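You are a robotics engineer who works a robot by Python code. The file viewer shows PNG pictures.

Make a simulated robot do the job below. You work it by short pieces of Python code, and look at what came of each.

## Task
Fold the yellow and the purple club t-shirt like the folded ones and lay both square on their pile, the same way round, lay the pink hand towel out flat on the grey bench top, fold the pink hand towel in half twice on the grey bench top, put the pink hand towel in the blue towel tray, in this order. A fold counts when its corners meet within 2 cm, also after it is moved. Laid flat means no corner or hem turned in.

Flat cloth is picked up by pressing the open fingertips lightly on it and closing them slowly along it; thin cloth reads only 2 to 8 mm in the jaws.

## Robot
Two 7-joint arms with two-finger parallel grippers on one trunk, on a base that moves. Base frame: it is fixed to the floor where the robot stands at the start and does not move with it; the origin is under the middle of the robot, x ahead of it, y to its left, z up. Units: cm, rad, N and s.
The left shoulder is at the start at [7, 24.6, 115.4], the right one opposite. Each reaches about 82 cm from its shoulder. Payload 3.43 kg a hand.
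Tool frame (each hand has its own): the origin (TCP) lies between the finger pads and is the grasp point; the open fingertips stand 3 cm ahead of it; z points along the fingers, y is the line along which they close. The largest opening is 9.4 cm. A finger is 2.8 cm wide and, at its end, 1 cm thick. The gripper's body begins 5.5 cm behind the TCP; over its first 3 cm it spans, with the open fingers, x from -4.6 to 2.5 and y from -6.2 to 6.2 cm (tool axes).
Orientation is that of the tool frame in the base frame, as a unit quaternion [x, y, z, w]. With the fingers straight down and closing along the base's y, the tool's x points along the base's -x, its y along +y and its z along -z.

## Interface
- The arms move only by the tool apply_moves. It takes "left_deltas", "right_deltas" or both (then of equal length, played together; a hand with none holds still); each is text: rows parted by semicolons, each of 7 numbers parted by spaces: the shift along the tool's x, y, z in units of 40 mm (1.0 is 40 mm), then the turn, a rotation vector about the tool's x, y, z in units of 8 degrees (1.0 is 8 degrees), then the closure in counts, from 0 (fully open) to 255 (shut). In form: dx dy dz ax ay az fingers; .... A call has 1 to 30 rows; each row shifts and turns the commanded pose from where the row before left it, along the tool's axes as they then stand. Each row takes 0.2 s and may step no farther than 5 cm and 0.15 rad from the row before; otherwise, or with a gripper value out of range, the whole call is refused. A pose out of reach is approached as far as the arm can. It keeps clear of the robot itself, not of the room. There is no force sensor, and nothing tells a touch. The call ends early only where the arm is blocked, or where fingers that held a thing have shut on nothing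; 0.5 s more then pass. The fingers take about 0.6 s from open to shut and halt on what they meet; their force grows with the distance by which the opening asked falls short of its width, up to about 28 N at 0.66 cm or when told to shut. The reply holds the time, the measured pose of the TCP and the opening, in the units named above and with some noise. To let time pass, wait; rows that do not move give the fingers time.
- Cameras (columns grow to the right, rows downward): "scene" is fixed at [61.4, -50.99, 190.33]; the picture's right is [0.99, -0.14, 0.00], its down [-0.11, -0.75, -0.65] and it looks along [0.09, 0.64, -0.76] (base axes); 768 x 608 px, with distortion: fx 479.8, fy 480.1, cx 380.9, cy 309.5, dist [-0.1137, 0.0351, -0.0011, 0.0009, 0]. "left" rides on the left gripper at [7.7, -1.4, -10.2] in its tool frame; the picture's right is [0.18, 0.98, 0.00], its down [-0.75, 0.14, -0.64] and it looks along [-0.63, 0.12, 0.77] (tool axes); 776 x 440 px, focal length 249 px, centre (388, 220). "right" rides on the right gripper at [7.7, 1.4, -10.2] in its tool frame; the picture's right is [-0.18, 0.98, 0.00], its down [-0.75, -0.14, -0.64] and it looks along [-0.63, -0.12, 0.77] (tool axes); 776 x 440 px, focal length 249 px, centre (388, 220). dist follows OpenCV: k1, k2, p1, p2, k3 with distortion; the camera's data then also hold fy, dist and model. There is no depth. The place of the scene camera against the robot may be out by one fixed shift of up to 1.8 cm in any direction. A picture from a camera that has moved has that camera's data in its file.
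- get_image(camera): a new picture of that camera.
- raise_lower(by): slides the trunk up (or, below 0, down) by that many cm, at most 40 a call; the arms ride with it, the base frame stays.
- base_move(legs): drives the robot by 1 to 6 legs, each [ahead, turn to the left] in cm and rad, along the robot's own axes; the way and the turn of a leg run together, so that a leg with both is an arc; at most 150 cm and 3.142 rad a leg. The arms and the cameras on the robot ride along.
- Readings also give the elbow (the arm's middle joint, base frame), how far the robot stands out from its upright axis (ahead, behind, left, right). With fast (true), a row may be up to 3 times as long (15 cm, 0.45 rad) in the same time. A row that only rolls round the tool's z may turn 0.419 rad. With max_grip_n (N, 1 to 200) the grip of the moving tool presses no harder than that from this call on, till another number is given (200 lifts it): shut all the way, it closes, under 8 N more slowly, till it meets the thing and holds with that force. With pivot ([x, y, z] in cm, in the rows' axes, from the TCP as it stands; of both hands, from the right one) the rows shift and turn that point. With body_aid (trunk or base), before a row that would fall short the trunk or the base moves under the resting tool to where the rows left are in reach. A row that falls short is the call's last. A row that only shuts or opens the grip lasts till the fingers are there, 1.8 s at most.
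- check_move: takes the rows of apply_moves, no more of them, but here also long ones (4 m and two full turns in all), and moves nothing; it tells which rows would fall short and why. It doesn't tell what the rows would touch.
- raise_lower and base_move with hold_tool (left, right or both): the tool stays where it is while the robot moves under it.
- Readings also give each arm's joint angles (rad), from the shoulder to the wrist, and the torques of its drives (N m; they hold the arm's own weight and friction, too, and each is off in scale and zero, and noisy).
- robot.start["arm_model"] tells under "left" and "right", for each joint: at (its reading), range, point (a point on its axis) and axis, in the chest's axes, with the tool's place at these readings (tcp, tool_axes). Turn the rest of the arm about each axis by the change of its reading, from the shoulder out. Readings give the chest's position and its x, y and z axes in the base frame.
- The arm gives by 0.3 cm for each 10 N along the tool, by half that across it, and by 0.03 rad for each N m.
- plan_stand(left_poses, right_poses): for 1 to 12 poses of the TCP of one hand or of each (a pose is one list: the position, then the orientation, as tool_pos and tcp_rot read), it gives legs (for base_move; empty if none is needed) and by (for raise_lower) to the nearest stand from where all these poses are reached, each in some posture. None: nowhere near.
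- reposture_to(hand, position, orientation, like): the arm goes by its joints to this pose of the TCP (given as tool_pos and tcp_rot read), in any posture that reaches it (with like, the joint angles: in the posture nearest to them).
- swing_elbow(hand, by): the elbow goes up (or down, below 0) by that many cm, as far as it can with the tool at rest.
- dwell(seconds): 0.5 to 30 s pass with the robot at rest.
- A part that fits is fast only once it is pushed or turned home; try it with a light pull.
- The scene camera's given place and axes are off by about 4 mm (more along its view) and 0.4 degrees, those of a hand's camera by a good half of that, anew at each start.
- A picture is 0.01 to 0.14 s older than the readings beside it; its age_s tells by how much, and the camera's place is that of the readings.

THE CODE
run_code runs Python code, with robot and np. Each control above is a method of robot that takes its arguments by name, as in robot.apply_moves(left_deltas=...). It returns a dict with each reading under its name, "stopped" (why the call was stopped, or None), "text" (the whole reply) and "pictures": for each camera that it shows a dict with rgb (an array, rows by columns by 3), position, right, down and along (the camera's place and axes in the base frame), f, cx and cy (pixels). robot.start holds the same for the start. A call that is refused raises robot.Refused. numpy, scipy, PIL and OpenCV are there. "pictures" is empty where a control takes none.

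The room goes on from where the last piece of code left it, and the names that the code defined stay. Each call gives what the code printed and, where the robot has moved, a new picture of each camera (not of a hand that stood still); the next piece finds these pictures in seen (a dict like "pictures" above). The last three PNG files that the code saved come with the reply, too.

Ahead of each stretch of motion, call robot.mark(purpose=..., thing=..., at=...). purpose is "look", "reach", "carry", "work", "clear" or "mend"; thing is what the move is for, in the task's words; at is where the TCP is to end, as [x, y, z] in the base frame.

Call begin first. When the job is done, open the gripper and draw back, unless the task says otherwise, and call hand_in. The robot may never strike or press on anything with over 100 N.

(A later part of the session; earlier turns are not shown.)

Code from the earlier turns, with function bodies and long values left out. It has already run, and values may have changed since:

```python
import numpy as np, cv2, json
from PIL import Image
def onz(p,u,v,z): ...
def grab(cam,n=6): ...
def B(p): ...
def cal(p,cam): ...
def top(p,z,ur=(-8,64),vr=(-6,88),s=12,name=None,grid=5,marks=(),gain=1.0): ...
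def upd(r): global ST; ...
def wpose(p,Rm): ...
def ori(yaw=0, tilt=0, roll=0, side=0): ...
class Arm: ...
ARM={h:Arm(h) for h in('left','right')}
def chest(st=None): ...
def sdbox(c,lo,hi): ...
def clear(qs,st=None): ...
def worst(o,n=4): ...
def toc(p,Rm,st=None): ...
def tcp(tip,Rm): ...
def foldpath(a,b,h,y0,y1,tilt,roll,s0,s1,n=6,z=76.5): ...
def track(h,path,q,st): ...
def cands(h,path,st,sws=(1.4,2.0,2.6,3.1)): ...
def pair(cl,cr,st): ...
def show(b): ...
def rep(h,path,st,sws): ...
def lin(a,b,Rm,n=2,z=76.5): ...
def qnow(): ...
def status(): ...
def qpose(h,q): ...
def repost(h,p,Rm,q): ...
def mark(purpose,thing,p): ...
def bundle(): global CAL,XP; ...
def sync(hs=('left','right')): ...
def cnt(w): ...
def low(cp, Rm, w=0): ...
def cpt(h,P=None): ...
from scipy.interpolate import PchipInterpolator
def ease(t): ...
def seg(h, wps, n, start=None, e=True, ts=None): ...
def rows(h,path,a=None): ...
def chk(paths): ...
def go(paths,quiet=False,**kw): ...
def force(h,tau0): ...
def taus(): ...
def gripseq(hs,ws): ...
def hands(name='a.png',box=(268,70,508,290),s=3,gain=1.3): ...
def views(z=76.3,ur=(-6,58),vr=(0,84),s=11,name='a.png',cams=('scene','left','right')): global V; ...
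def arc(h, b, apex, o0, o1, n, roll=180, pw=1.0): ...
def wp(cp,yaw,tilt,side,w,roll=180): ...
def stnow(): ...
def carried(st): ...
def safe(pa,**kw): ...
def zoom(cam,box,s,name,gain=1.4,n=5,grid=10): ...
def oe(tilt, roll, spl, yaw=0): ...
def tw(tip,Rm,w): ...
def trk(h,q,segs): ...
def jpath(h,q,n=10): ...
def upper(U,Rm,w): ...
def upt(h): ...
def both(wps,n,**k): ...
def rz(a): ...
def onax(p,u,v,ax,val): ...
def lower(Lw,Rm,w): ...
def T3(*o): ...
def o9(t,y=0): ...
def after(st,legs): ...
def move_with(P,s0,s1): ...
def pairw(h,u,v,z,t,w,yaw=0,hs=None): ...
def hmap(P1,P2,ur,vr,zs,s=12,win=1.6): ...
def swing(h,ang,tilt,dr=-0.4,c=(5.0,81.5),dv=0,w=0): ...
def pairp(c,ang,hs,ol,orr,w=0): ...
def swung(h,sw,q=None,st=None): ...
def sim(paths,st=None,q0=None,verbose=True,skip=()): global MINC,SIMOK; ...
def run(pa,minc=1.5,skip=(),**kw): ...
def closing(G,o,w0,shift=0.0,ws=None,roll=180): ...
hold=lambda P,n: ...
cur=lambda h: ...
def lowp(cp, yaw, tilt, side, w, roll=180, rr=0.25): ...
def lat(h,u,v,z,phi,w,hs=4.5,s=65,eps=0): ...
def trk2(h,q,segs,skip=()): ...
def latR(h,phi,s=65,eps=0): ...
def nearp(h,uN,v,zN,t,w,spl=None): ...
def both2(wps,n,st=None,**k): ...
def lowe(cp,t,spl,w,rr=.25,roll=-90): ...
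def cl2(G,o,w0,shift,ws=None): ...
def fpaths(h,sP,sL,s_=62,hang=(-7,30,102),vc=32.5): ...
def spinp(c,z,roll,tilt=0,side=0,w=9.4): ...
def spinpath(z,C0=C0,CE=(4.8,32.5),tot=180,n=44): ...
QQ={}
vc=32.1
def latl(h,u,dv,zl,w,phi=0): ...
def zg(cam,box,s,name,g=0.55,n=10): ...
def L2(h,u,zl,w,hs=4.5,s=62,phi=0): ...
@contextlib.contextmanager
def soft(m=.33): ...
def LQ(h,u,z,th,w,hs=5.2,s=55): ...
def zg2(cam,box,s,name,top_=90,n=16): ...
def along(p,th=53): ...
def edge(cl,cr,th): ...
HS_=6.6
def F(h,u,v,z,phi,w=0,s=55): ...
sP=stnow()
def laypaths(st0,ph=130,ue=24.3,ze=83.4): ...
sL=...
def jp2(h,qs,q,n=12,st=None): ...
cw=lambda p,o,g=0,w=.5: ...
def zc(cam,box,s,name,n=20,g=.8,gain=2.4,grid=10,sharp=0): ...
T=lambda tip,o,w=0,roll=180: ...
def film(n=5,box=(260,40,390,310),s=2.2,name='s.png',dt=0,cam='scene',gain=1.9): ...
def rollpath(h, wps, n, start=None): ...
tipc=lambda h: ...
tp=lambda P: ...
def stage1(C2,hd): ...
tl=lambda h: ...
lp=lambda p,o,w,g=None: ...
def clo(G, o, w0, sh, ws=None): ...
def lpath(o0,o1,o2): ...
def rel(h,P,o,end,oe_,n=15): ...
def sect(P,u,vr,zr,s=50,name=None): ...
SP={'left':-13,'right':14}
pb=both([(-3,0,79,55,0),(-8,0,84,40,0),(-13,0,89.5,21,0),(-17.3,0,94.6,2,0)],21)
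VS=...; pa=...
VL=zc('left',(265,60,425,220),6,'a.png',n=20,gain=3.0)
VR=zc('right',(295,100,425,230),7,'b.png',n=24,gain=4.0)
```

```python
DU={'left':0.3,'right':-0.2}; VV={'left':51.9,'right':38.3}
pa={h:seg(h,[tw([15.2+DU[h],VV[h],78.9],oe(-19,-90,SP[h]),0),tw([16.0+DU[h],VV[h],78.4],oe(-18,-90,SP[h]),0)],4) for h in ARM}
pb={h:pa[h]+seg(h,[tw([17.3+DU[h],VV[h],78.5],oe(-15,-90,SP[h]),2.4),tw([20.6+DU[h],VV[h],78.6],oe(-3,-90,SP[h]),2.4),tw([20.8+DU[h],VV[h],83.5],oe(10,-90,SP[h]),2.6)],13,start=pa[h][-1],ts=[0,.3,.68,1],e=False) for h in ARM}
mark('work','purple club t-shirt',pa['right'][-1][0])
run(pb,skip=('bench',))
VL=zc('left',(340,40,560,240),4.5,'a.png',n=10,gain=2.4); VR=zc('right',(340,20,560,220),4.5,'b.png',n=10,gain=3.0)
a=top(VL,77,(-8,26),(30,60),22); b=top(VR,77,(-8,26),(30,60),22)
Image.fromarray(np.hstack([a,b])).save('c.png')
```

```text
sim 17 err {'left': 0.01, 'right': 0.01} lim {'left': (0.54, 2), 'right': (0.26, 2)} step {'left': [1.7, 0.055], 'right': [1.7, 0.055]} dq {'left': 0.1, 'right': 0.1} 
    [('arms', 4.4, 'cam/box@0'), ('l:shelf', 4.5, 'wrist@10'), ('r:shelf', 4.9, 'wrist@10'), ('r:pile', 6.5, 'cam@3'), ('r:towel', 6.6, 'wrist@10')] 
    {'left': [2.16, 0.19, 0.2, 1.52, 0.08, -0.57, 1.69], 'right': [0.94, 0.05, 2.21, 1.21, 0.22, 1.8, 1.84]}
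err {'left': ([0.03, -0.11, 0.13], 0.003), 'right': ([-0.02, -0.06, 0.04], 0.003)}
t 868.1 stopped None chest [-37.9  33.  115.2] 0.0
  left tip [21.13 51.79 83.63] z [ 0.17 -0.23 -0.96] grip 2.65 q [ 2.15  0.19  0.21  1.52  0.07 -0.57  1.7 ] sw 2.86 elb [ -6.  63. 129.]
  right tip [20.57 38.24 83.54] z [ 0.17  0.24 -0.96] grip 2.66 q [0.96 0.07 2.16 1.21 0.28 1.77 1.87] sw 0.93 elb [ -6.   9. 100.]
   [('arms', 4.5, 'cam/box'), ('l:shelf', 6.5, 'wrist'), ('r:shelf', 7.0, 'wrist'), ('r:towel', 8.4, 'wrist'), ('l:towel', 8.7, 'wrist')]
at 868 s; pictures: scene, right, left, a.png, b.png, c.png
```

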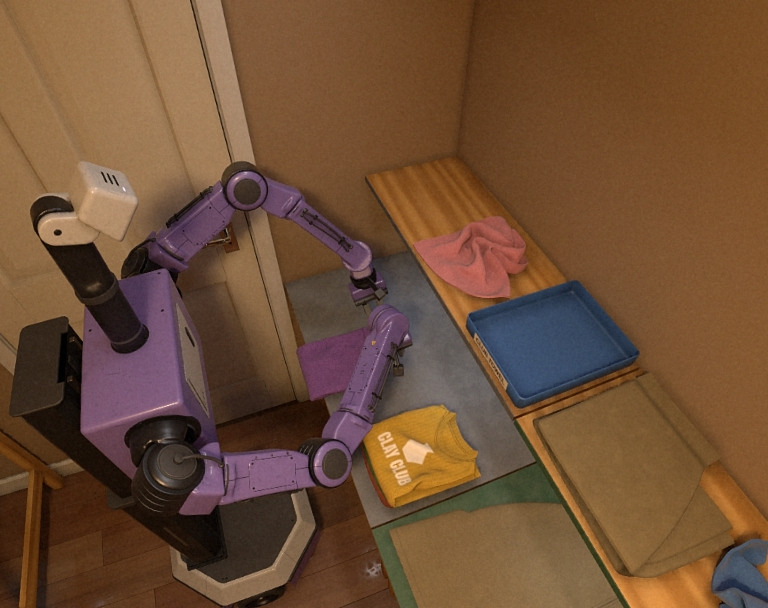

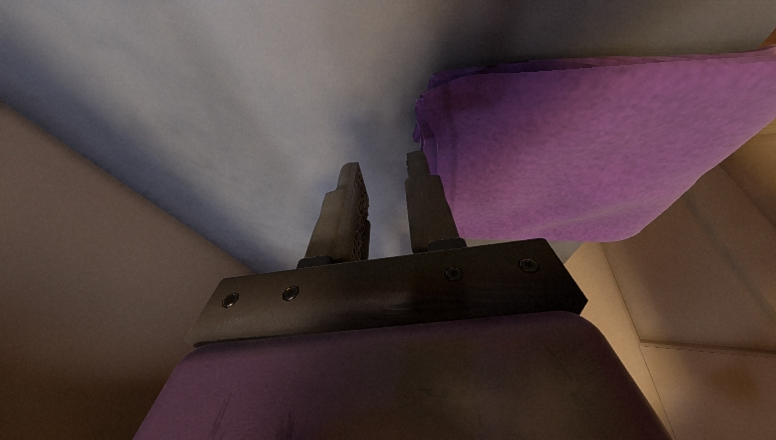

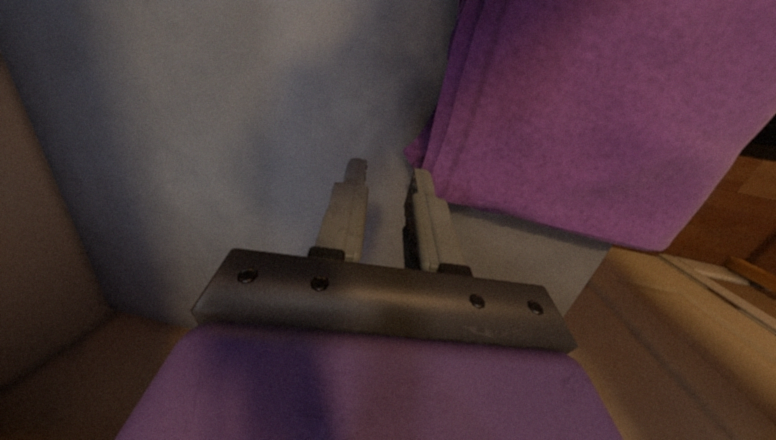

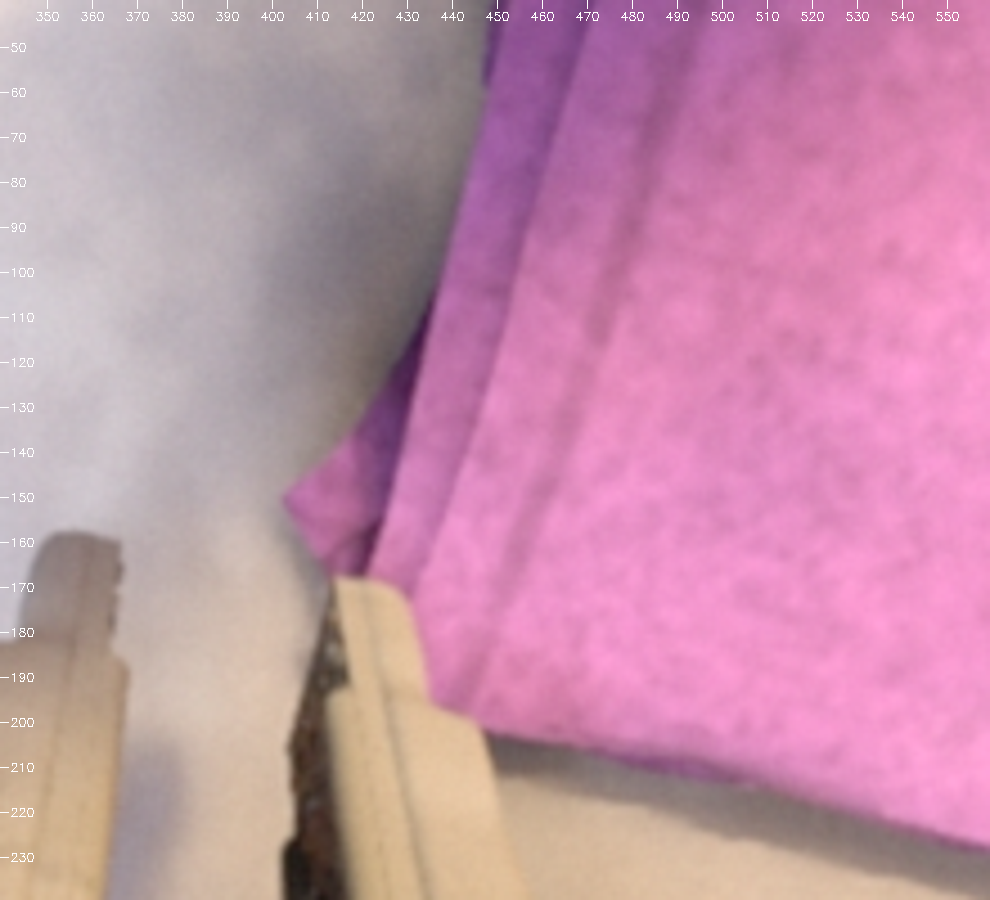

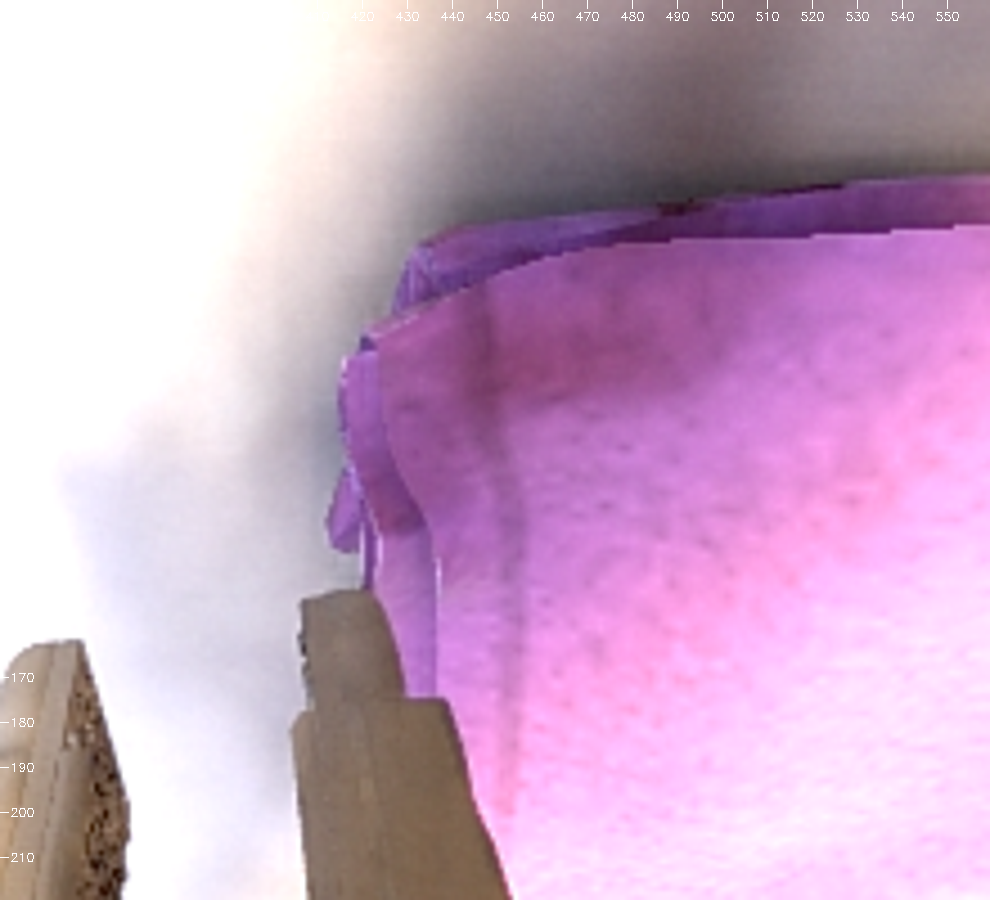

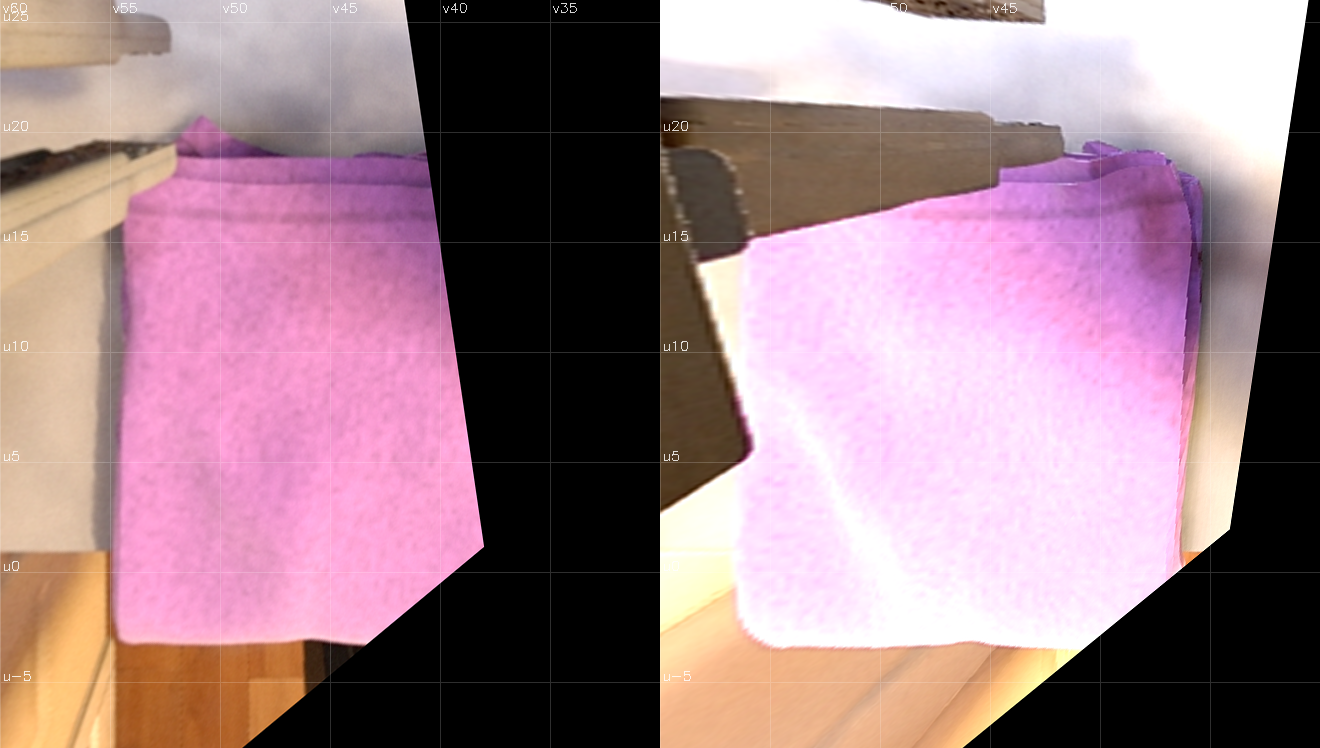

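```python
print('old sP,sL',np.round(sP,1),np.round(sL,1),vc,HS_, {k:v.round(2).tolist() for k,v in QQ.items()})
C0=np.array([7.8,44.9]); R0_=210
pl=seg('left',[spinp([14,48],85,240,3,-5,6),spinp(C0,80.5,R0_),spinp(C0,77.05,R0_)],17,ts=[0,.42,.78,1])
pr=seg('right',[tw([16,30,90],oe(14,-90,16),4),tw([9,20,95],oe(20,-90,15),6)],17)
q1=sim({'left':pl,'right':pr},skip=('bench',))
def spinpath(z,C0,CE,tot=180,n=50):
    ts=np.array([0,.15,.45,.77,1]); cs_=np.array([C0,[14.5,44.5],[16,42],[14.5,37.5],CE]); an=[0,10,87,173,180]
    t=np.linspace(0,1,n+1)[1:]; t=.8*t+.2*ease(t); c=PchipInterpolator(ts,cs_)(t); a=PchipInterpolator(ts,np.array(an)*tot/180)(t)
    return [spinp(ci,z,R0_+ai) for ci,ai in zip(c,a)]
ps=spinpath(77.0,C0,(6.5,32.8),182); q2=sim({'left':ps},None,q1,skip=('bench',))
```

```text
old sP,sL [-49.8  31.5  -3.8 108. ] [-29.3  31.4   3.  104. ] 32.1 6.6 {('left', 3.0): [1.77, 0.32, -0.05, 2.08, 2.45, -1.99, -1.23], ('left', 3.1): [1.77, 0.23, -0.08, 2.08, 2.58, -2.1, -1.14], ('right', 1.9): [1.38, 1.12, 0.82, 2.15, 1.35, -0.8, -1.58], ('right', 2.1): [1.61, 0.97, 0.54, 2.15, 1.58, -0.98, -1.6]}
sim 17 err {'left': 0.01, 'right': 0} lim {'left': (0.0, 2), 'right': (0.13, 3)} step {'left': [2.2, 0.115], 'right': [1.9, 0.015]} dq {'left': 0.1, 'right': 0.08} 
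    [('arms', 4.6, 'cam/box@0'), ('l:shelf', 6.7, 'wrist@0'), ('r:shelf', 7.2, 'wrist@0'), ('r:towel', 8.5, 'wrist@0'), ('l:towel', 8.7, 'wrist@0')] 
    {'left': [2.21, -0.4, 0.09, 1.79, 0.53, -0.47, 2.73], 'right': [0.75, 0.82, 2.43, 2.22, 0.41, 1.99, 1.92]}
sim 50 err {'left': 0.01} lim {'left': (0.0, 2)} step {'left': [1.0, 0.132]} dq {'left': 0.1} 
    [('l:pile', 6.2, 'body-@49'), ('arms', 7.2, 'wrist/f+@49'), ('l:shelf', 10.1, 'wrist@22'), ('l:towel', 11.7, 'wrist@22'), ('l:chest', 13.3, 'elbow@0')] 
    {'left': [2.04, -0.22, 0.54, 1.6, -0.56, -0.69, 0.7]}
at 868 s; pictures: none, as the robot has not moved
```

```python
mark('work','purple club t-shirt',pl[-1][0])
run({'left':pl,'right':pr},skip=('bench',))
VS=cal(grab('scene',4),'scene'); top(VS,77,(-12,36),(15,70),16,'a.png',gain=1.5)
```

```text
sim 17 err {'left': 0.01, 'right': 0} lim {'left': (0.0, 2), 'right': (0.13, 3)} step {'left': [2.2, 0.115], 'right': [1.9, 0.015]} dq {'left': 0.1, 'right': 0.08} 
    [('arms', 4.6, 'cam/box@0'), ('l:shelf', 6.7, 'wrist@0'), ('r:shelf', 7.2, 'wrist@0'), ('r:towel', 8.5, 'wrist@0'), ('l:towel', 8.7, 'wrist@0')] 
    {'left': [2.21, -0.4, 0.09, 1.79, 0.53, -0.47, 2.73], 'right': [0.75, 0.82, 2.43, 2.22, 0.41, 1.99, 1.92]}
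err {'left': ([0.06, -0.11, 0.22], 0.006), 'right': ([-0.11, -0.14, -0.05], 0.002)}
t 872.7 stopped None chest [-37.9  32.9 115.1] 0.0
  left tip [ 7.88 44.79 77.27] z [ 0.01 -0.   -1.  ] grip 9.23 q [ 2.21 -0.32  0.15  1.79  0.29 -0.44  2.91] sw -2.98 elb [ -7.  48. 129.]
  right tip [ 8.9  19.86 94.95] z [ 0.33  0.26 -0.91] grip 5.87 q [0.96 0.95 2.21 2.23 0.61 1.79 2.08] sw 1.26 elb [-14. -14. 106.]
   [('l:bench', 9.1, 'body+'), ('l:handle', 13.8, 'sh'), ('l:chest', 14.0, 'elbow'), ('l:shelf', 17.3, 'wrist'), ('r:shelf', 17.8, 'body-')]
at 873 s; pictures: scene, right, left, a.png
```

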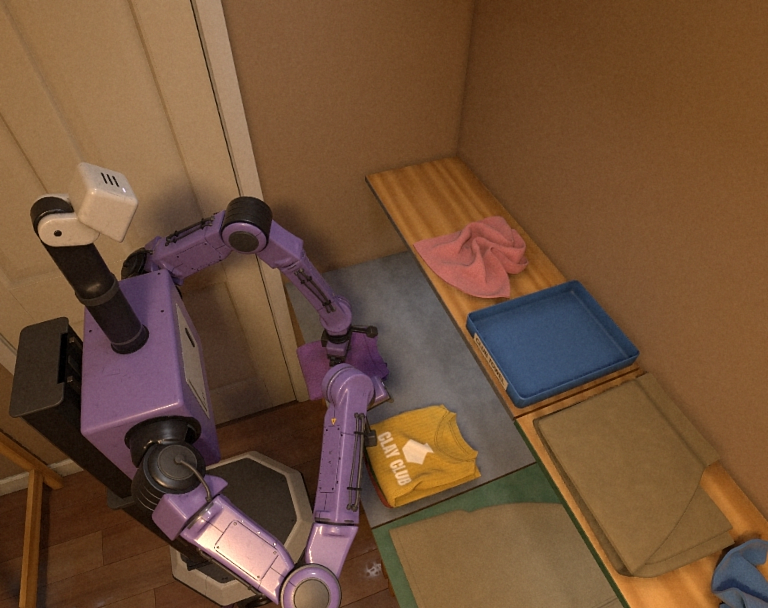

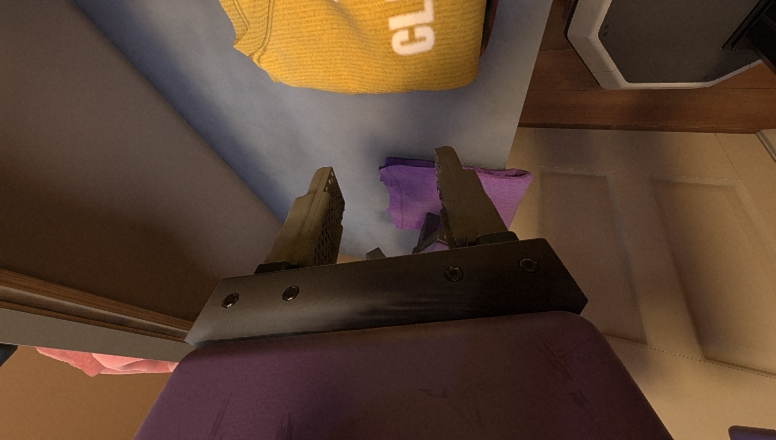

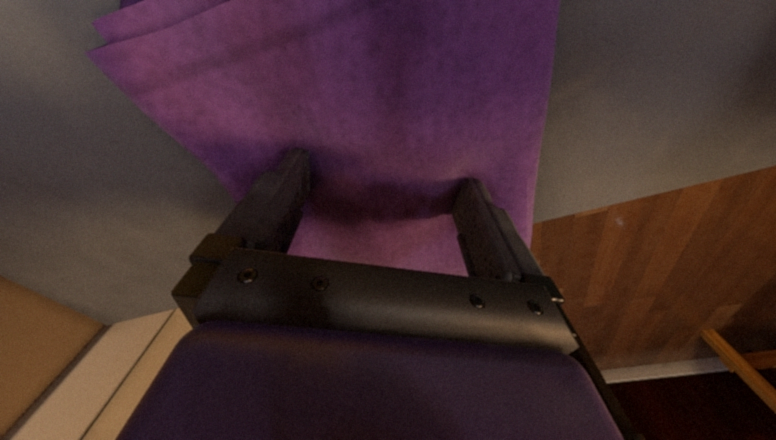

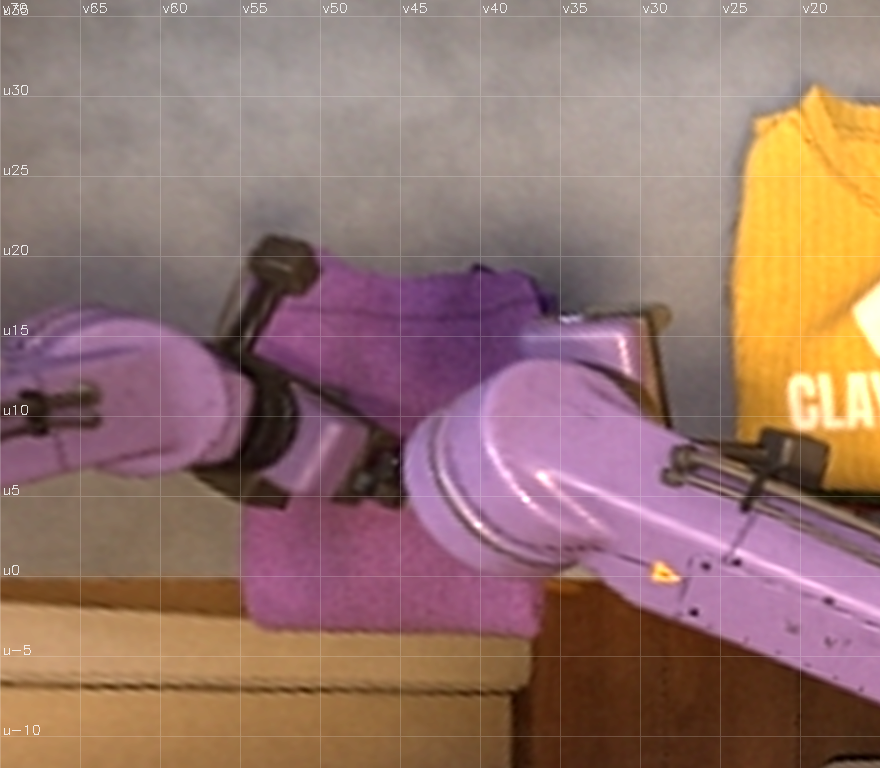

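```python
ps=spinpath(77.05,C0,(6.5,32.8),182)
mark('work','purple club t-shirt',ps[-1][0])
run({'left':ps[:30]},skip=('bench',))
VS=cal(grab('scene',4),'scene'); top(VS,77,(-12,36),(15,70),16,'a.png',gain=1.5)
```

```text
sim 30 err {'left': 0.01} lim {'left': (0.09, 2)} step {'left': [1.0, 0.132]} dq {'left': 0.1} 
    [('l:shelf', 10.1, 'wrist@22'), ('l:towel', 11.7, 'wrist@22'), ('l:pile', 12.4, 'cam@22'), ('l:handle', 13.8, 'sh@0'), ('l:chest', 14.2, 'elbow@0')] 
    {'left': [1.91, -0.02, 0.5, 1.36, -0.5, -0.86, 1.18]}
err {'left': ([0.09, -0.04, 0.24], 0.01)}
t 879.3 stopped None chest [-38.   33.  115.1] 0.0
  left tip [15.71 39.97 77.29] z [ 0.01  0.   -1.  ] grip 9.2 q [ 1.92 -0.03  0.49  1.36 -0.48 -0.85  1.18] sw 2.78 elb [ -3.  55. 123.]
  right tip [ 8.92 19.89 94.96] z [ 0.33  0.26 -0.91] grip 5.87 q [0.95 0.95 2.21 2.23 0.61 1.79 2.08] sw 1.26 elb [-14. -14. 106.]
   [('l:bench', 9.1, 'body-'), ('l:shelf', 10.3, 'wrist'), ('l:towel', 11.9, 'wrist'), ('l:pile', 12.9, 'body-'), ('l:handle', 13.8, 'sh')]
at 880 s; pictures: scene, left, a.png
```

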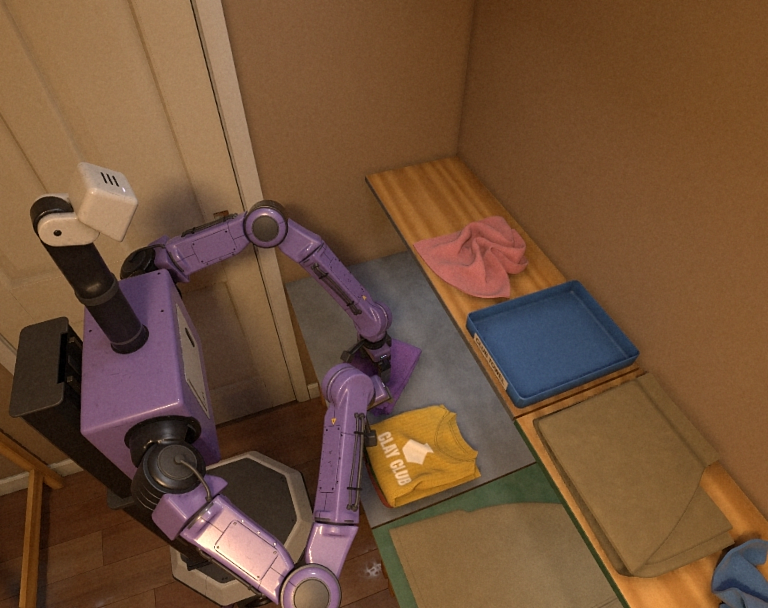

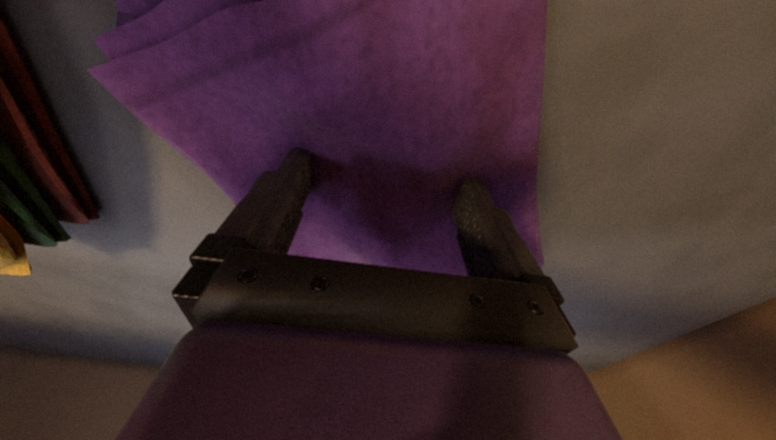

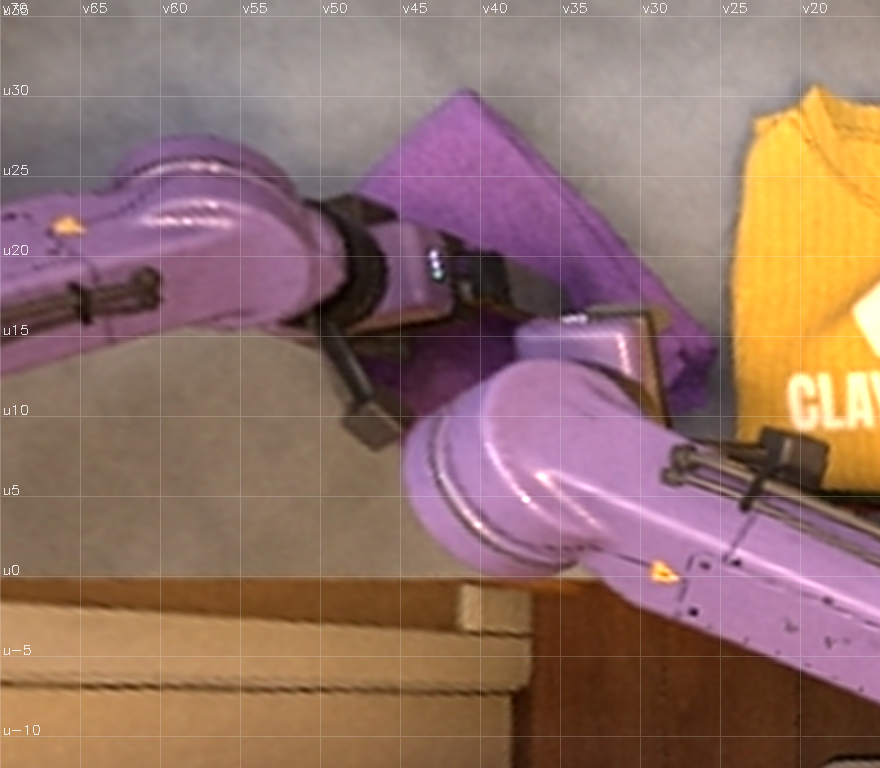

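```python
run({'left':ps[30:]},skip=('bench',))
VS=cal(grab('scene',4),'scene'); top(VS,77,(-12,36),(15,60),18,'a.png',gain=1.5)
VR=zc('right',(360,100,620,260),4.5,'b.png',n=8,gain=2.0); VL=cal(grab('left',6),'left')
a=top(VL,77.3,(-8,22),(20,46),24,gain=2.4,grid=2); b=top(VR,77,(-8,22),(20,46),24,grid=2)
Image.fromarray(np.hstack([a,b])).save('c.png')
```

```text
sim 20 err {'left': 0.01} lim {'left': (0.28, 2)} step {'left': [0.9, 0.121]} dq {'left': 0.1} 
    [('l:pile', 6.2, 'body-@19'), ('arms', 7.4, 'wrist/f+@19'), ('l:shelf', 10.5, 'wrist@0'), ('l:towel', 12.1, 'wrist@0'), ('l:handle', 13.8, 'sh@19')] 
    {'left': [1.98, -0.12, 0.63, 1.61, -0.74, -0.78, 0.84]}
err {'left': ([0.18, -0.02, 0.2], 0.008)}
t 883.9 stopped None chest [-38.   33.  115.1] 0.0
  left tip [ 6.7  32.79 77.25] z [ 0.01  0.   -1.  ] grip 9.2 q [ 1.98 -0.12  0.63  1.6  -0.74 -0.78  0.86] sw 2.74 elb [ -4.  53. 124.]
  right tip [ 8.91 19.88 94.97] z [ 0.33  0.26 -0.91] grip 5.87 q [0.95 0.94 2.21 2.23 0.61 1.79 2.08] sw 1.26 elb [-14. -14. 106.]
   [('l:pile', 6.3, 'body-'), ('arms', 7.2, 'wrist/f+'), ('l:bench', 9.0, 'body-'), ('l:handle', 13.8, 'sh'), ('l:chest', 16.4, 'elbow')]
at 884 s; pictures: scene, left, a.png, b.png, c.png
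```

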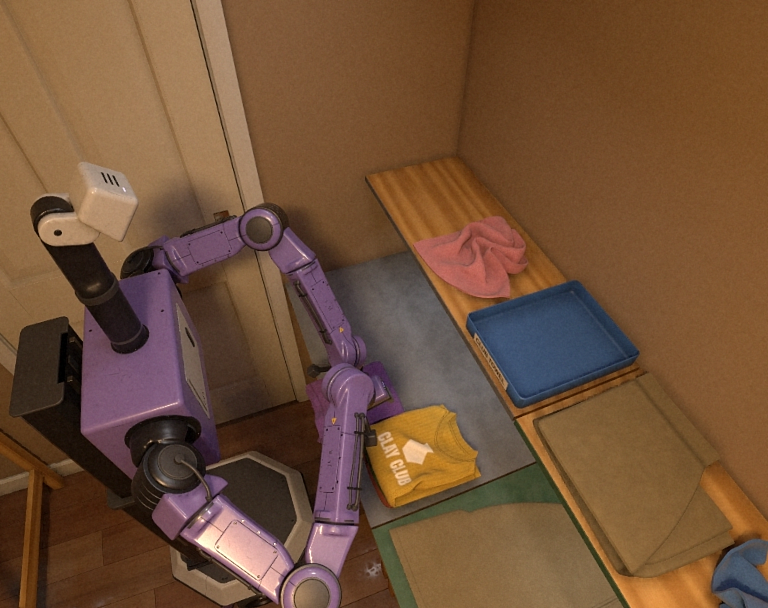

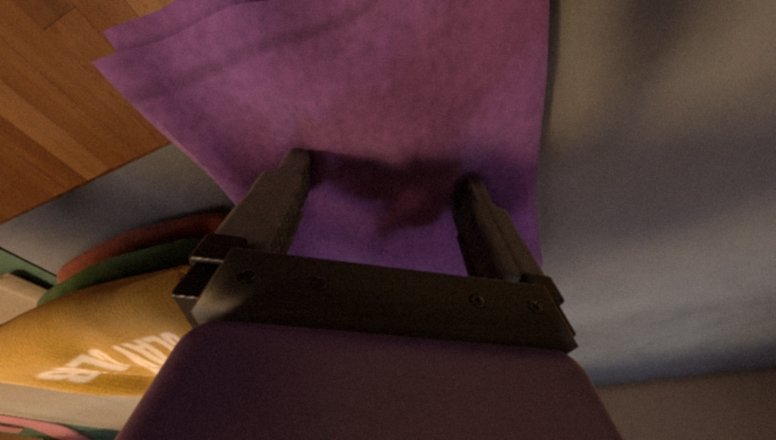

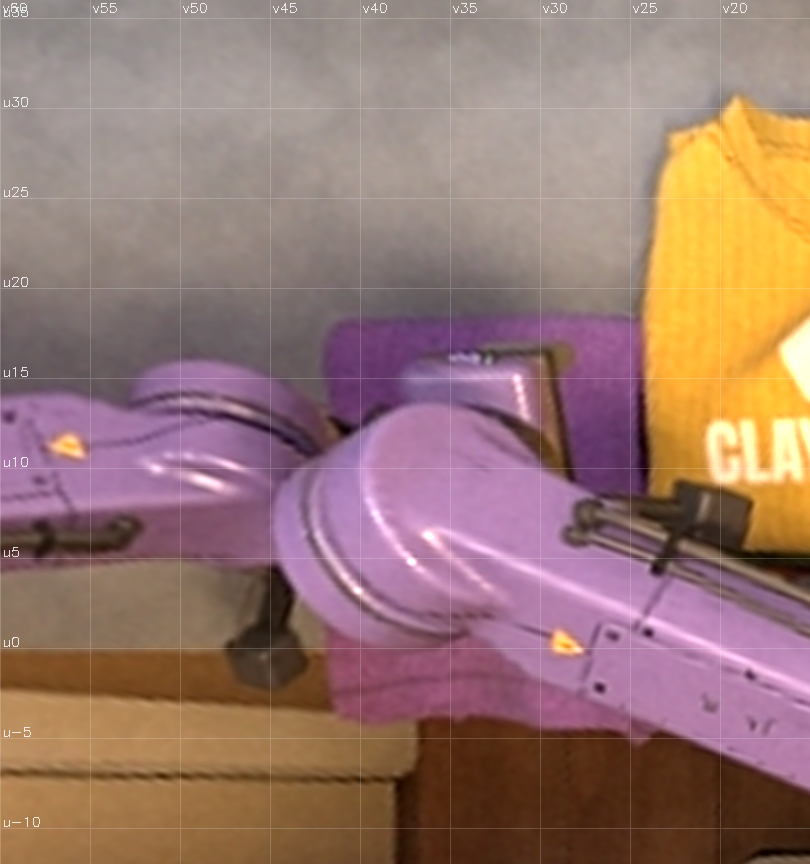

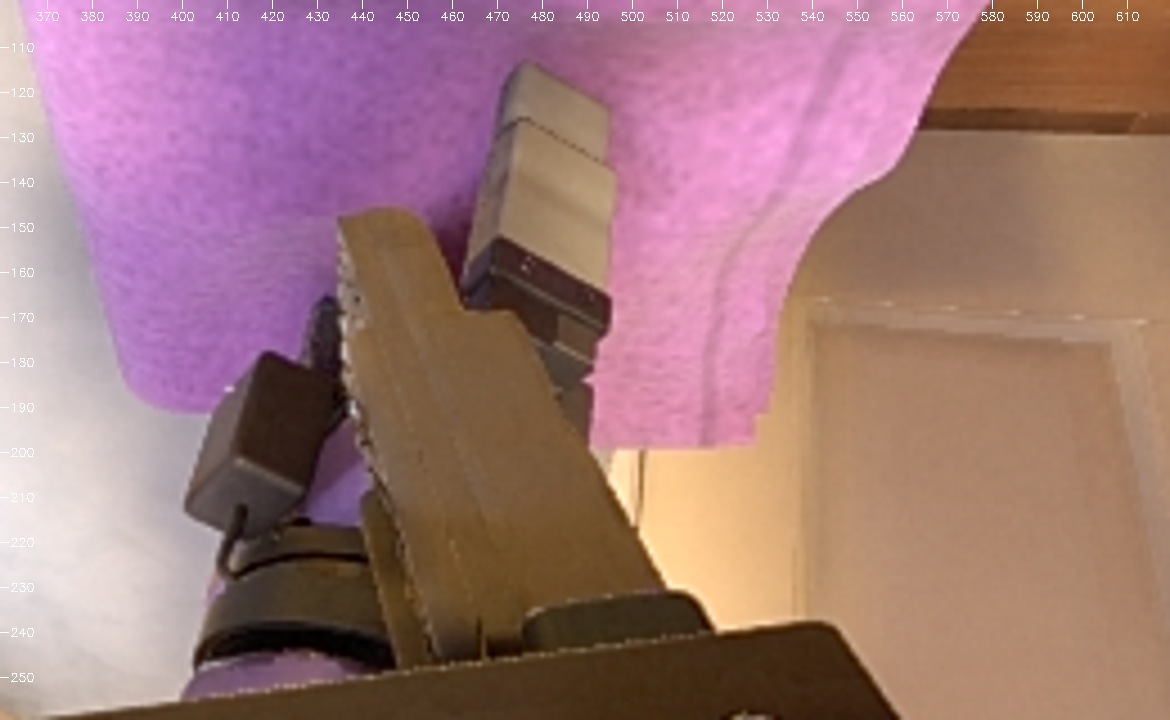

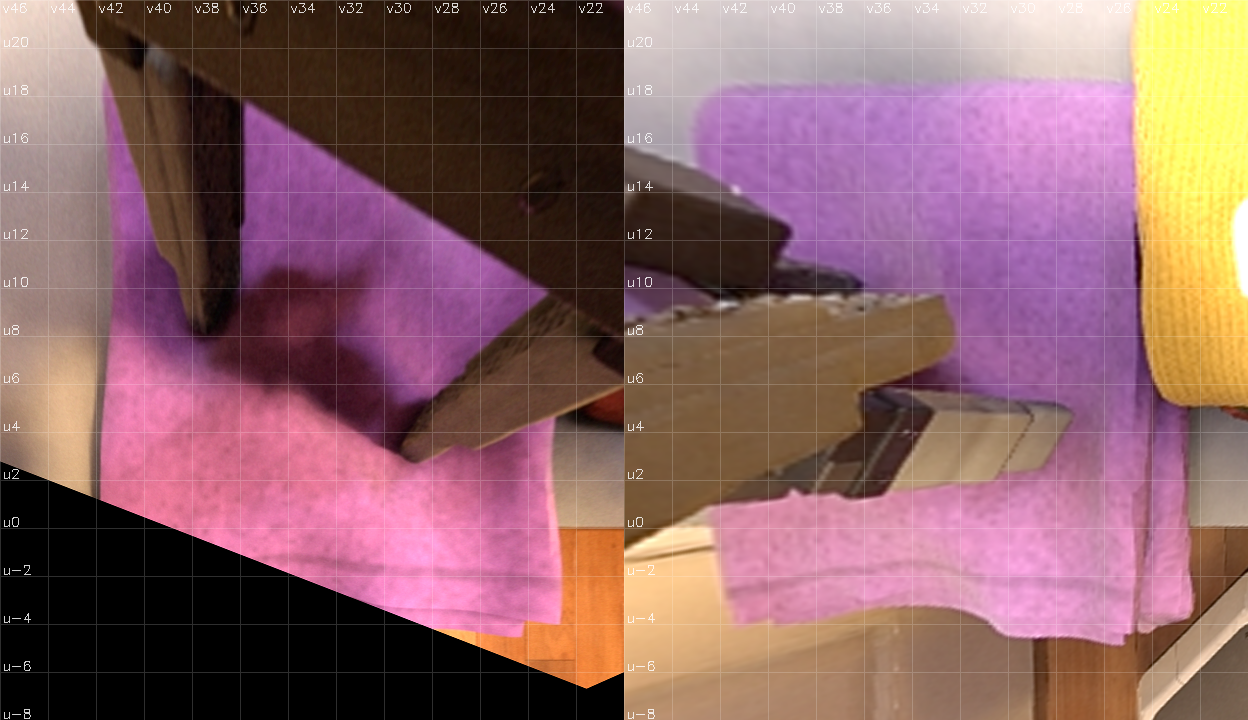

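```python
vc=32.3; HS_=6.6; PV=11.3
pl=seg('left',[spinp([6.5,32.8],81,R0_+182),tw([3,40,92],ori(0,0,380,-8),9.4)],10)
q1=sim({'left':pl},skip=('bench',))
s0=stnow(); legs=[[-11.8,-.066]]; sP=after(s0,legs)[:3]+(108,); print(np.round(sP,1))
print({h:cpt(h,move_with(P,s0,sP)[:2]).round(1) for h,P in (('left',pl[-1]),('right',cur('right')))}, worst(clear(q1,sP),4))
PP={'left':lat('left',-8,vc,77.5,0,9.4,hs=12,s=58),'right':lat('right',-8,vc,77.5,0,9.4,hs=12,s=58)}
sL=after(sP,[[20.3,.08]]); print(np.round(sL,1))
def flip(h,dz=2.3):
    ap=seg(h,[lat(h,-1.6,vc,76.3,0,8,hs=HS_,s=55)],8,start=PP[h])
    up=seg(h,[F(h,-2.5,vc,80,5),F(h,-2.5,vc,87,35),F(h,-1,vc-.5,96,70),F(h,-2,28,103,90),F(h,2,18,103+dz,90),F(h,4.6,PV,102.3+dz,91),F(h,5.6,PV,100.6+dz,94),F(h,8,PV,98.7+dz,99)],40,start=ap[-1])
    dn=seg(h,[F(h,12.5,PV,94.9+dz,103),F(h,17.5,PV,89.8+dz,109),F(h,21,PV,86.3+dz,117),F(h,24.6,PV,83.2+dz,131),lat(h,24.9,PV,83.3+dz,128,2.8,hs=11.5,s=55),lat(h,21,PV,87+dz,113,2.8,hs=13.5,s=55)],28,start=up[-1])
    return ap,up,dn
QQ={}
for h,sws in(('left',(2.7,2.85,3.0)),('right',(1.9,2.1,2.3))):
    ap,up,dn=flip(h)
    for sw in sws:
        for q in ARM[h].sols(*toc(PP[h][0],PP[h][1],sP),sw):
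            if q[5]<0:
                QQ[h,sw]=q
                with soft(): print(h,sw,q.round(2),*trk2(h,q,[(sP,ap)],skip=())); print('     ',*trk2(h,q,[(sP,ap+up),(sL,dn)],skip=('bench',)))
```

```text
sim 10 err {'left': 0} lim {'left': (0.3, 2)} step {'left': [2.3, 0.04]} dq {'left': 0.07} 
    [('arms', 6.3, 'wrist/box@2'), ('l:pile', 7.0, 'body-@0'), ('l:frame', 8.9, 'elbow@9'), ('l:wall', 10.8, 'elbow@9'), ('l:handle', 13.8, 'sh@9')] 
    {'left': [2.43, 0.33, 0.66, 2.08, -0.61, -0.83, 0.9]}
[-49.7  33.3  -3.8 108. ]
{'left': array([-9.7, 38.2, 84.8]), 'right': array([-3.7, 16. , 87.5])} [('l:wall', 12.3, 'elbow'), ('l:frame', 13.0, 'elbow'), ('arms', 13.6, 'body-/box'), ('l:handle', 14.0, 'ua1')]
[-29.5  32.8   0.8 108. ]
left 2.7 [ 1.76  0.61  0.08  2.05  2.18 -1.68 -1.39] err 0.0 lim j5 0.21 |j6|min 1.56 dq 0.03 [('l:handle', -1.9, 'elbow@1'), ('l:frame', 3.6, 'elbow@1'), ('l:bench', 3.8, 'body+@8')] [1.7, 0.5, 0.3, 1.9, 2.3, -1.6, -1.4]
      err 0.0 lim j2 0.12 |j6|min 0.74 dq 0.81 [('l:handle', -1.9, 'elbow@1'), ('l:shelf', 1.9, 'wrist@76'), ('l:towel', 3.5, 'wrist@76')] [2.2, -0.1, 0.3, 1.4, 1.3, -1.3, 1.8]
left 2.85 [ 1.77  0.47  0.02  2.05  2.34 -1.84 -1.3 ] err 0.0 lim j5 0.06 |j6|min 1.70 dq 0.03 [('l:handle', 1.3, 'elbow@1'), ('l:bench', 3.8, 'body+@8'), ('l:frame', 6.1, 'elbow@1')] [1.7, 0.4, 0.2, 1.9, 2.5, -1.7, -1.3]
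      err 0.0 lim j5 0.05 |j6|min 0.91 dq 0.81 [('l:handle', 1.3, 'elbow@1'), ('l:shelf', 1.9, 'wrist@76'), ('l:towel', 3.5, 'wrist@76')] [2.2, -0.2, 0.3, 1.4, 1.4, -1.3, 1.7]
left 3.0 [ 1.77  0.34 -0.05  2.05  2.51 -2.01 -1.19] err 0.0 lim j5 0.00 |j6|min 1.75 dq 0.04 [('l:bench', 3.8, 'body+@8'), ('l:handle', 4.6, 'elbow@1'), ('l:frame', 9.3, 'elbow@1')] [1.7, 0.3, 0.2, 1.9, 2.5, -1.8, -1.3]
      err 0.0 lim j5 0.00 |j6|min 0.97 dq 0.81 [('l:shelf', 1.9, 'wrist@76'), ('l:towel', 3.5, 'wrist@76'), ('l:pile', 4.5, 'body-@66')] [2.2, -0.2, 0.2, 1.4, 1.5, -1.3, 1.7]
right 1.9 [ 1.22  1.13  0.97  1.96  1.24 -0.87 -1.4 ] err 0.0 lim j4 0.56 |j6|min 0.80 dq 0.04 [('r:bench', 3.8, 'body-@8'), ('r:pile', 7.8, 'body+@8'), ('r:chest', 15.7, 'cam@1')] [1.1, 0.9, 1.1, 1.8, 1.5, -0.8, -1.5]
      err 0.0 lim j1 0.01 |j6|min 0.10 dq 1.07 [('r:shelf', 1.9, 'wrist@76'), ('r:pile', 4.4, 'body+@66'), ('r:tray', 5.8, 'cam@59')] [2.1, 0.6, -0.1, 1.1, 1.2, -2.1, 1.9]
right 2.1 [ 1.48  1.01  0.64  1.96  1.48 -1.03 -1.45] err 0.0 lim j4 0.56 |j6|min 0.98 dq 0.04 [('r:bench', 3.8, 'body-@8'), ('r:pile', 7.8, 'body+@8'), ('r:chest', 15.7, 'cam@1')] [1.4, 0.8, 0.8, 1.8, 1.7, -1.0, -1.5]
      err 0.0 lim j1 0.01 |j6|min 0.22 dq 1.07 [('r:shelf', 1.9, 'wrist@76'), ('r:pile', 4.4, 'body+@66'), ('r:tray', 5.8, 'cam@59')] [2.1, 0.6, -0.1, 1.1, 1.1, -2.1, 1.9]
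right 2.3 [ 1.63  0.86  0.42  1.96  1.7  -1.21 -1.44] err 0.0 lim j4 0.56 |j6|min 1.15 dq 0.03 [('r:bench', 3.8, 'body-@8'), ('r:pile', 7.8, 'body+@8'), ('r:chest', 15.7, 'cam@1')] [1.5, 0.7, 0.6, 1.8, 1.9, -1.1, -1.5]
      err 0.0 lim j1 0.01 |j6|min 0.40 dq 1.07 [('r:shelf', 1.9, 'wrist@76'), ('r:pile', 4.4, 'body+@66'), ('r:tray', 5.8, 'cam@59')] [2.1, 0.6, -0.1, 1.1, 1.1, -2.1, 1.9]
at 884 s; pictures: none, as the robot has not moved
```

```python
def flip(h,dz=2.3):
    ap=seg(h,[lat(h,-1.6,vc,76.3,0,8,hs=HS_,s=55)],8,start=PP[h])
    up=seg(h,[F(h,-2.5,vc,80,5),F(h,-2.5,vc,87,35),F(h,-1,vc-.5,96,70),F(h,-2,28,103,90),F(h,2,18,103+dz,90),F(h,4.6,PV,102.3+dz,91),F(h,5.6,PV,100.6+dz,94),F(h,8,PV,98.7+dz,99)],40,start=ap[-1])
    dn=seg(h,[F(h,12.5,PV,94.9+dz,103),F(h,17.5,PV,89.8+dz,109),F(h,21,PV,86.3+dz,117),F(h,24.6,PV,83.2+dz,131),lat(h,24.9,PV,83.3+dz,128,2.8,hs=11.5,s=55),lat(h,18,PV,85+dz,113,2.8,hs=14,s=55)],28,start=up[-1])
    return ap,up,dn
PP={'left':lat('left',-7.5,vc,77.5,0,9.4,hs=10.5,s=58),'right':lat('right',-7.5,vc,77.5,0,9.4,hs=11,s=58)}
for legs,z,l2 in(([[-11.8,-.066]],111,.08),([[-11.8,-.15]],110,.08),([[-11.8,-.15]],110,0),([[-11.8,-.2]],111,.1)):
  sP=after(s0,legs)[:3]+(z,); sL=after(sP,[[20.3,l2]]); print('=====',np.round(sP,1),np.round(sL,1))
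  for h,sws in(('left',(2.9,)),('right',(2.25,))):
    ap,up,dn=flip(h)
    for sw in sws:
        for q in ARM[h].sols(*toc(PP[h][0],PP[h][1],sP),sw):
            if q[5]<0:
                with soft():
                    print(h,sw,q.round(2),*trk2(h,q,[(sP,ap)],skip=())); print('     ',*trk2(h,q,[(sP,ap+up)],skip=('bench',)))
                    print('     ',*trk2(h,q,[(sP,ap+up)]+[(after(sP,[[20.3*t,l2*t]]),[up[-1]]) for t in np.linspace(0,1,9)]+[(sL,dn)],skip=('bench','handle')))
```

```text
===== [-49.7  33.3  -3.8 111. ] [-29.5  32.8   0.8 111. ]
left 2.9 [ 1.65  0.38  0.05  1.94  2.45 -1.91 -1.26] err 0.0 lim j5 0.00 |j6|min 1.77 dq 0.03 [('l:handle', 3.8, 'elbow@1'), ('l:bench', 3.8, 'body+@8'), ('l:frame', 8.4, 'elbow@1')] [1.6, 0.3, 0.2, 1.8, 2.5, -1.8, -1.3]
      err 0.0 lim j5 0.00 |j6|min 0.99 dq 0.20 [('l:handle', 3.8, 'elbow@1'), ('l:frame', 8.4, 'elbow@1'), ('l:wall', 10.1, 'elbow@1')] [2.3, -0.2, 0.2, 1.2, 1.4, -1.3, 1.8]
      err 0.0 lim j5 0.00 |j6|min 0.96 dq 0.20 [('l:shelf', 2.0, 'wrist@69'), ('l:towel', 3.7, 'wrist@69'), ('l:pile', 4.3, 'body-@74')] [2.2, -0.2, 0.2, 1.5, 1.5, -1.2, 1.6]
right 2.25 [ 1.46  0.84  0.55  1.86  1.66 -1.19 -1.45] err 0.0 lim j4 0.67 |j6|min 1.14 dq 0.03 [('r:bench', 3.8, 'body-@8'), ('r:pile', 7.8, 'body+@8'), ('r:chest', 16.5, 'cam@1')] [1.4, 0.7, 0.7, 1.7, 1.8, -1.1, -1.5]
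      err 0.0 lim j1 0.30 |j6|min 0.37 dq 0.29 [('r:pile', 7.8, 'body+@8'), ('r:shelf', 13.9, 'wrist@48'), ('r:tray', 16.0, 'body+@48')] [2.1, 0.5, 0.2, 0.9, 1.1, -2.0, 1.9]
      err 0.0 lim j7 0.00 |j6|min 0.37 dq 1.56 [('r:shelf', 2.0, 'wrist@69'), ('r:pile', 4.3, 'body+@74'), ('r:tray', 5.7, 'cam@68')] [0.7, 1.1, 2.4, 1.2, -0.1, -2.3, 2.7]
===== [-49.7  33.8  -8.6 110. ] [-29.5  31.6  -4.  110. ]
left 2.9 [ 1.68  0.45  0.01  2.02  2.47 -1.96 -1.28] err 0.0 lim j5 0.00 |j6|min 1.80 dq 0.03 [('l:bench', 3.8, 'body+@8'), ('l:handle', 4.0, 'elbow@1'), ('l:frame', 8.6, 'elbow@1')] [1.6, 0.4, 0.2, 1.9, 2.5, -1.8, -1.3]
      err 0.0 lim j5 0.00 |j6|min 0.98 dq 0.21 [('l:handle', 4.0, 'elbow@1'), ('l:frame', 8.6, 'elbow@1'), ('l:wall', 10.5, 'elbow@1')] [2.3, -0.2, 0.2, 1.3, 1.4, -1.2, 1.8]
      err 0.0 lim j5 0.00 |j6|min 0.96 dq 0.21 [('l:shelf', 1.6, 'fa2@78'), ('l:towel', 3.3, 'fa2@78'), ('l:pile', 4.3, 'body-@74')] [2.2, -0.1, 0.2, 1.6, 1.5, -1.2, 1.5]
right 2.25 [ 1.49  0.76  0.58  1.83  1.63 -1.15 -1.41] err 0.0 lim j4 0.69 |j6|min 1.08 dq 0.03 [('r:bench', 3.8, 'body-@8'), ('r:pile', 7.8, 'body+@8'), ('r:chest', 17.6, 'cam@1')] [1.4, 0.6, 0.7, 1.7, 1.8, -1.1, -1.4]
      err 0.0 lim j1 0.36 |j6|min 0.42 dq 0.26 [('r:pile', 7.8, 'body+@8'), ('r:shelf', 13.9, 'wrist@48'), ('r:tray', 16.0, 'body+@48')] [2.0, 0.4, 0.3, 0.7, 1.2, -2.1, 2.1]
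      err 5.9 lim j4 0.00 |j6|min 0.42 dq 0.44 [('r:shelf', 2.0, 'wrist@69'), ('r:pile', 4.3, 'body+@74'), ('r:tray', 5.7, 'cam@68')] [1.3, 0.4, 1.1, 0.0, 1.1, -2.9, 2.7]
===== [-49.7  33.8  -8.6 110. ] [-29.6  30.8  -8.6 110. ]
left 2.9 [ 1.68  0.45  0.01  2.02  2.47 -1.96 -1.28] err 0.0 lim j5 0.00 |j6|min 1.80 dq 0.03 [('l:bench', 3.8, 'body+@8'), ('l:handle', 4.0, 'elbow@1'), ('l:frame', 8.6, 'elbow@1')] [1.6, 0.4, 0.2, 1.9, 2.5, -1.8, -1.3]
      err 0.0 lim j5 0.00 |j6|min 0.98 dq 0.21 [('l:handle', 4.0, 'elbow@1'), ('l:frame', 8.6, 'elbow@1'), ('l:wall', 10.5, 'elbow@1')] [2.3, -0.2, 0.2, 1.3, 1.4, -1.2, 1.8]
      err 0.0 lim j5 0.00 |j6|min 0.96 dq 0.21 [('l:shelf', 0.8, 'fa2@77'), ('l:towel', 2.5, 'fa2@78'), ('l:pile', 4.3, 'body-@74')] [2.3, 0.0, 0.1, 1.7, 1.5, -1.2, 1.4]
right 2.25 [ 1.49  0.76  0.58  1.83  1.63 -1.15 -1.41] err 0.0 lim j4 0.69 |j6|min 1.08 dq 0.03 [('r:bench', 3.8, 'body-@8'), ('r:pile', 7.8, 'body+@8'), ('r:chest', 17.6, 'cam@1')] [1.4, 0.6, 0.7, 1.7, 1.8, -1.1, -1.4]
      err 0.0 lim j1 0.36 |j6|min 0.42 dq 0.26 [('r:pile', 7.8, 'body+@8'), ('r:shelf', 13.9, 'wrist@48'), ('r:tray', 16.0, 'body+@48')] [2.0, 0.4, 0.3, 0.7, 1.2, -2.1, 2.1]
      err 3.3 lim j4 0.00 |j6|min 0.42 dq 0.46 [('r:pile', 1.6, 'body+@74'), ('r:shelf', 2.0, 'wrist@69'), ('r:tray', 5.7, 'cam@68')] [2.0, 0.5, 0.2, 1.1, 1.0, -1.9, 1.9]
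===== [-49.7  34.1 -11.4 111. ] [-29.6  31.1  -5.7 111. ]
left 2.9 [ 1.63  0.5   0.01  2.01  2.49 -2.   -1.29] err 0.0 lim j5 0.00 |j6|min 1.83 dq 0.04 [('l:bench', 3.8, 'body+@8'), ('l:handle', 4.3, 'elbow@1'), ('l:frame', 9.0, 'elbow@1')] [1.6, 0.5, 0.2, 1.9, 2.5, -1.8, -1.3]
      err 0.0 lim j5 0.00 |j6|min 0.98 dq 0.20 [('l:handle', 4.3, 'elbow@1'), ('l:frame', 9.0, 'elbow@1'), ('l:wall', 10.9, 'elbow@1')] [2.4, -0.1, 0.2, 1.4, 1.5, -1.2, 1.7]
      err 0.0 lim j5 0.00 |j6|min 0.95 dq 0.20 [('l:shelf', 1.2, 'fa2@78'), ('l:towel', 2.9, 'fa2@78'), ('l:pile', 4.3, 'body-@74')] [2.2, -0.1, 0.2, 1.7, 1.5, -1.2, 1.5]
right 2.25 [ 1.45  0.7   0.62  1.76  1.6  -1.14 -1.37] err 0.0 lim j4 0.76 |j6|min 1.07 dq 0.03 [('r:bench', 3.8, 'body-@8'), ('r:pile', 7.8, 'body+@8'), ('r:chest', 18.5, 'cam@1')] [1.4, 0.5, 0.7, 1.6, 1.7, -1.1, -1.4]
      err 0.0 lim j1 0.42 |j6|min 0.46 dq 0.25 [('r:pile', 7.8, 'body+@8'), ('r:shelf', 13.9, 'wrist@48'), ('r:tray', 16.1, 'body+@48')] [1.9, 0.3, 0.4, 0.5, 1.2, -2.2, 2.2]
      err 6.0 lim j4 0.00 |j6|min 0.46 dq 0.43 [('r:pile', 1.7, 'body+@75'), ('r:shelf', 2.0, 'wrist@69'), ('r:tray', 5.7, 'cam@68')] [1.3, 0.4, 0.6, 0.0, 1.5, -2.9, 2.7]
at 884 s; pictures: none, as the robot has not moved
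```

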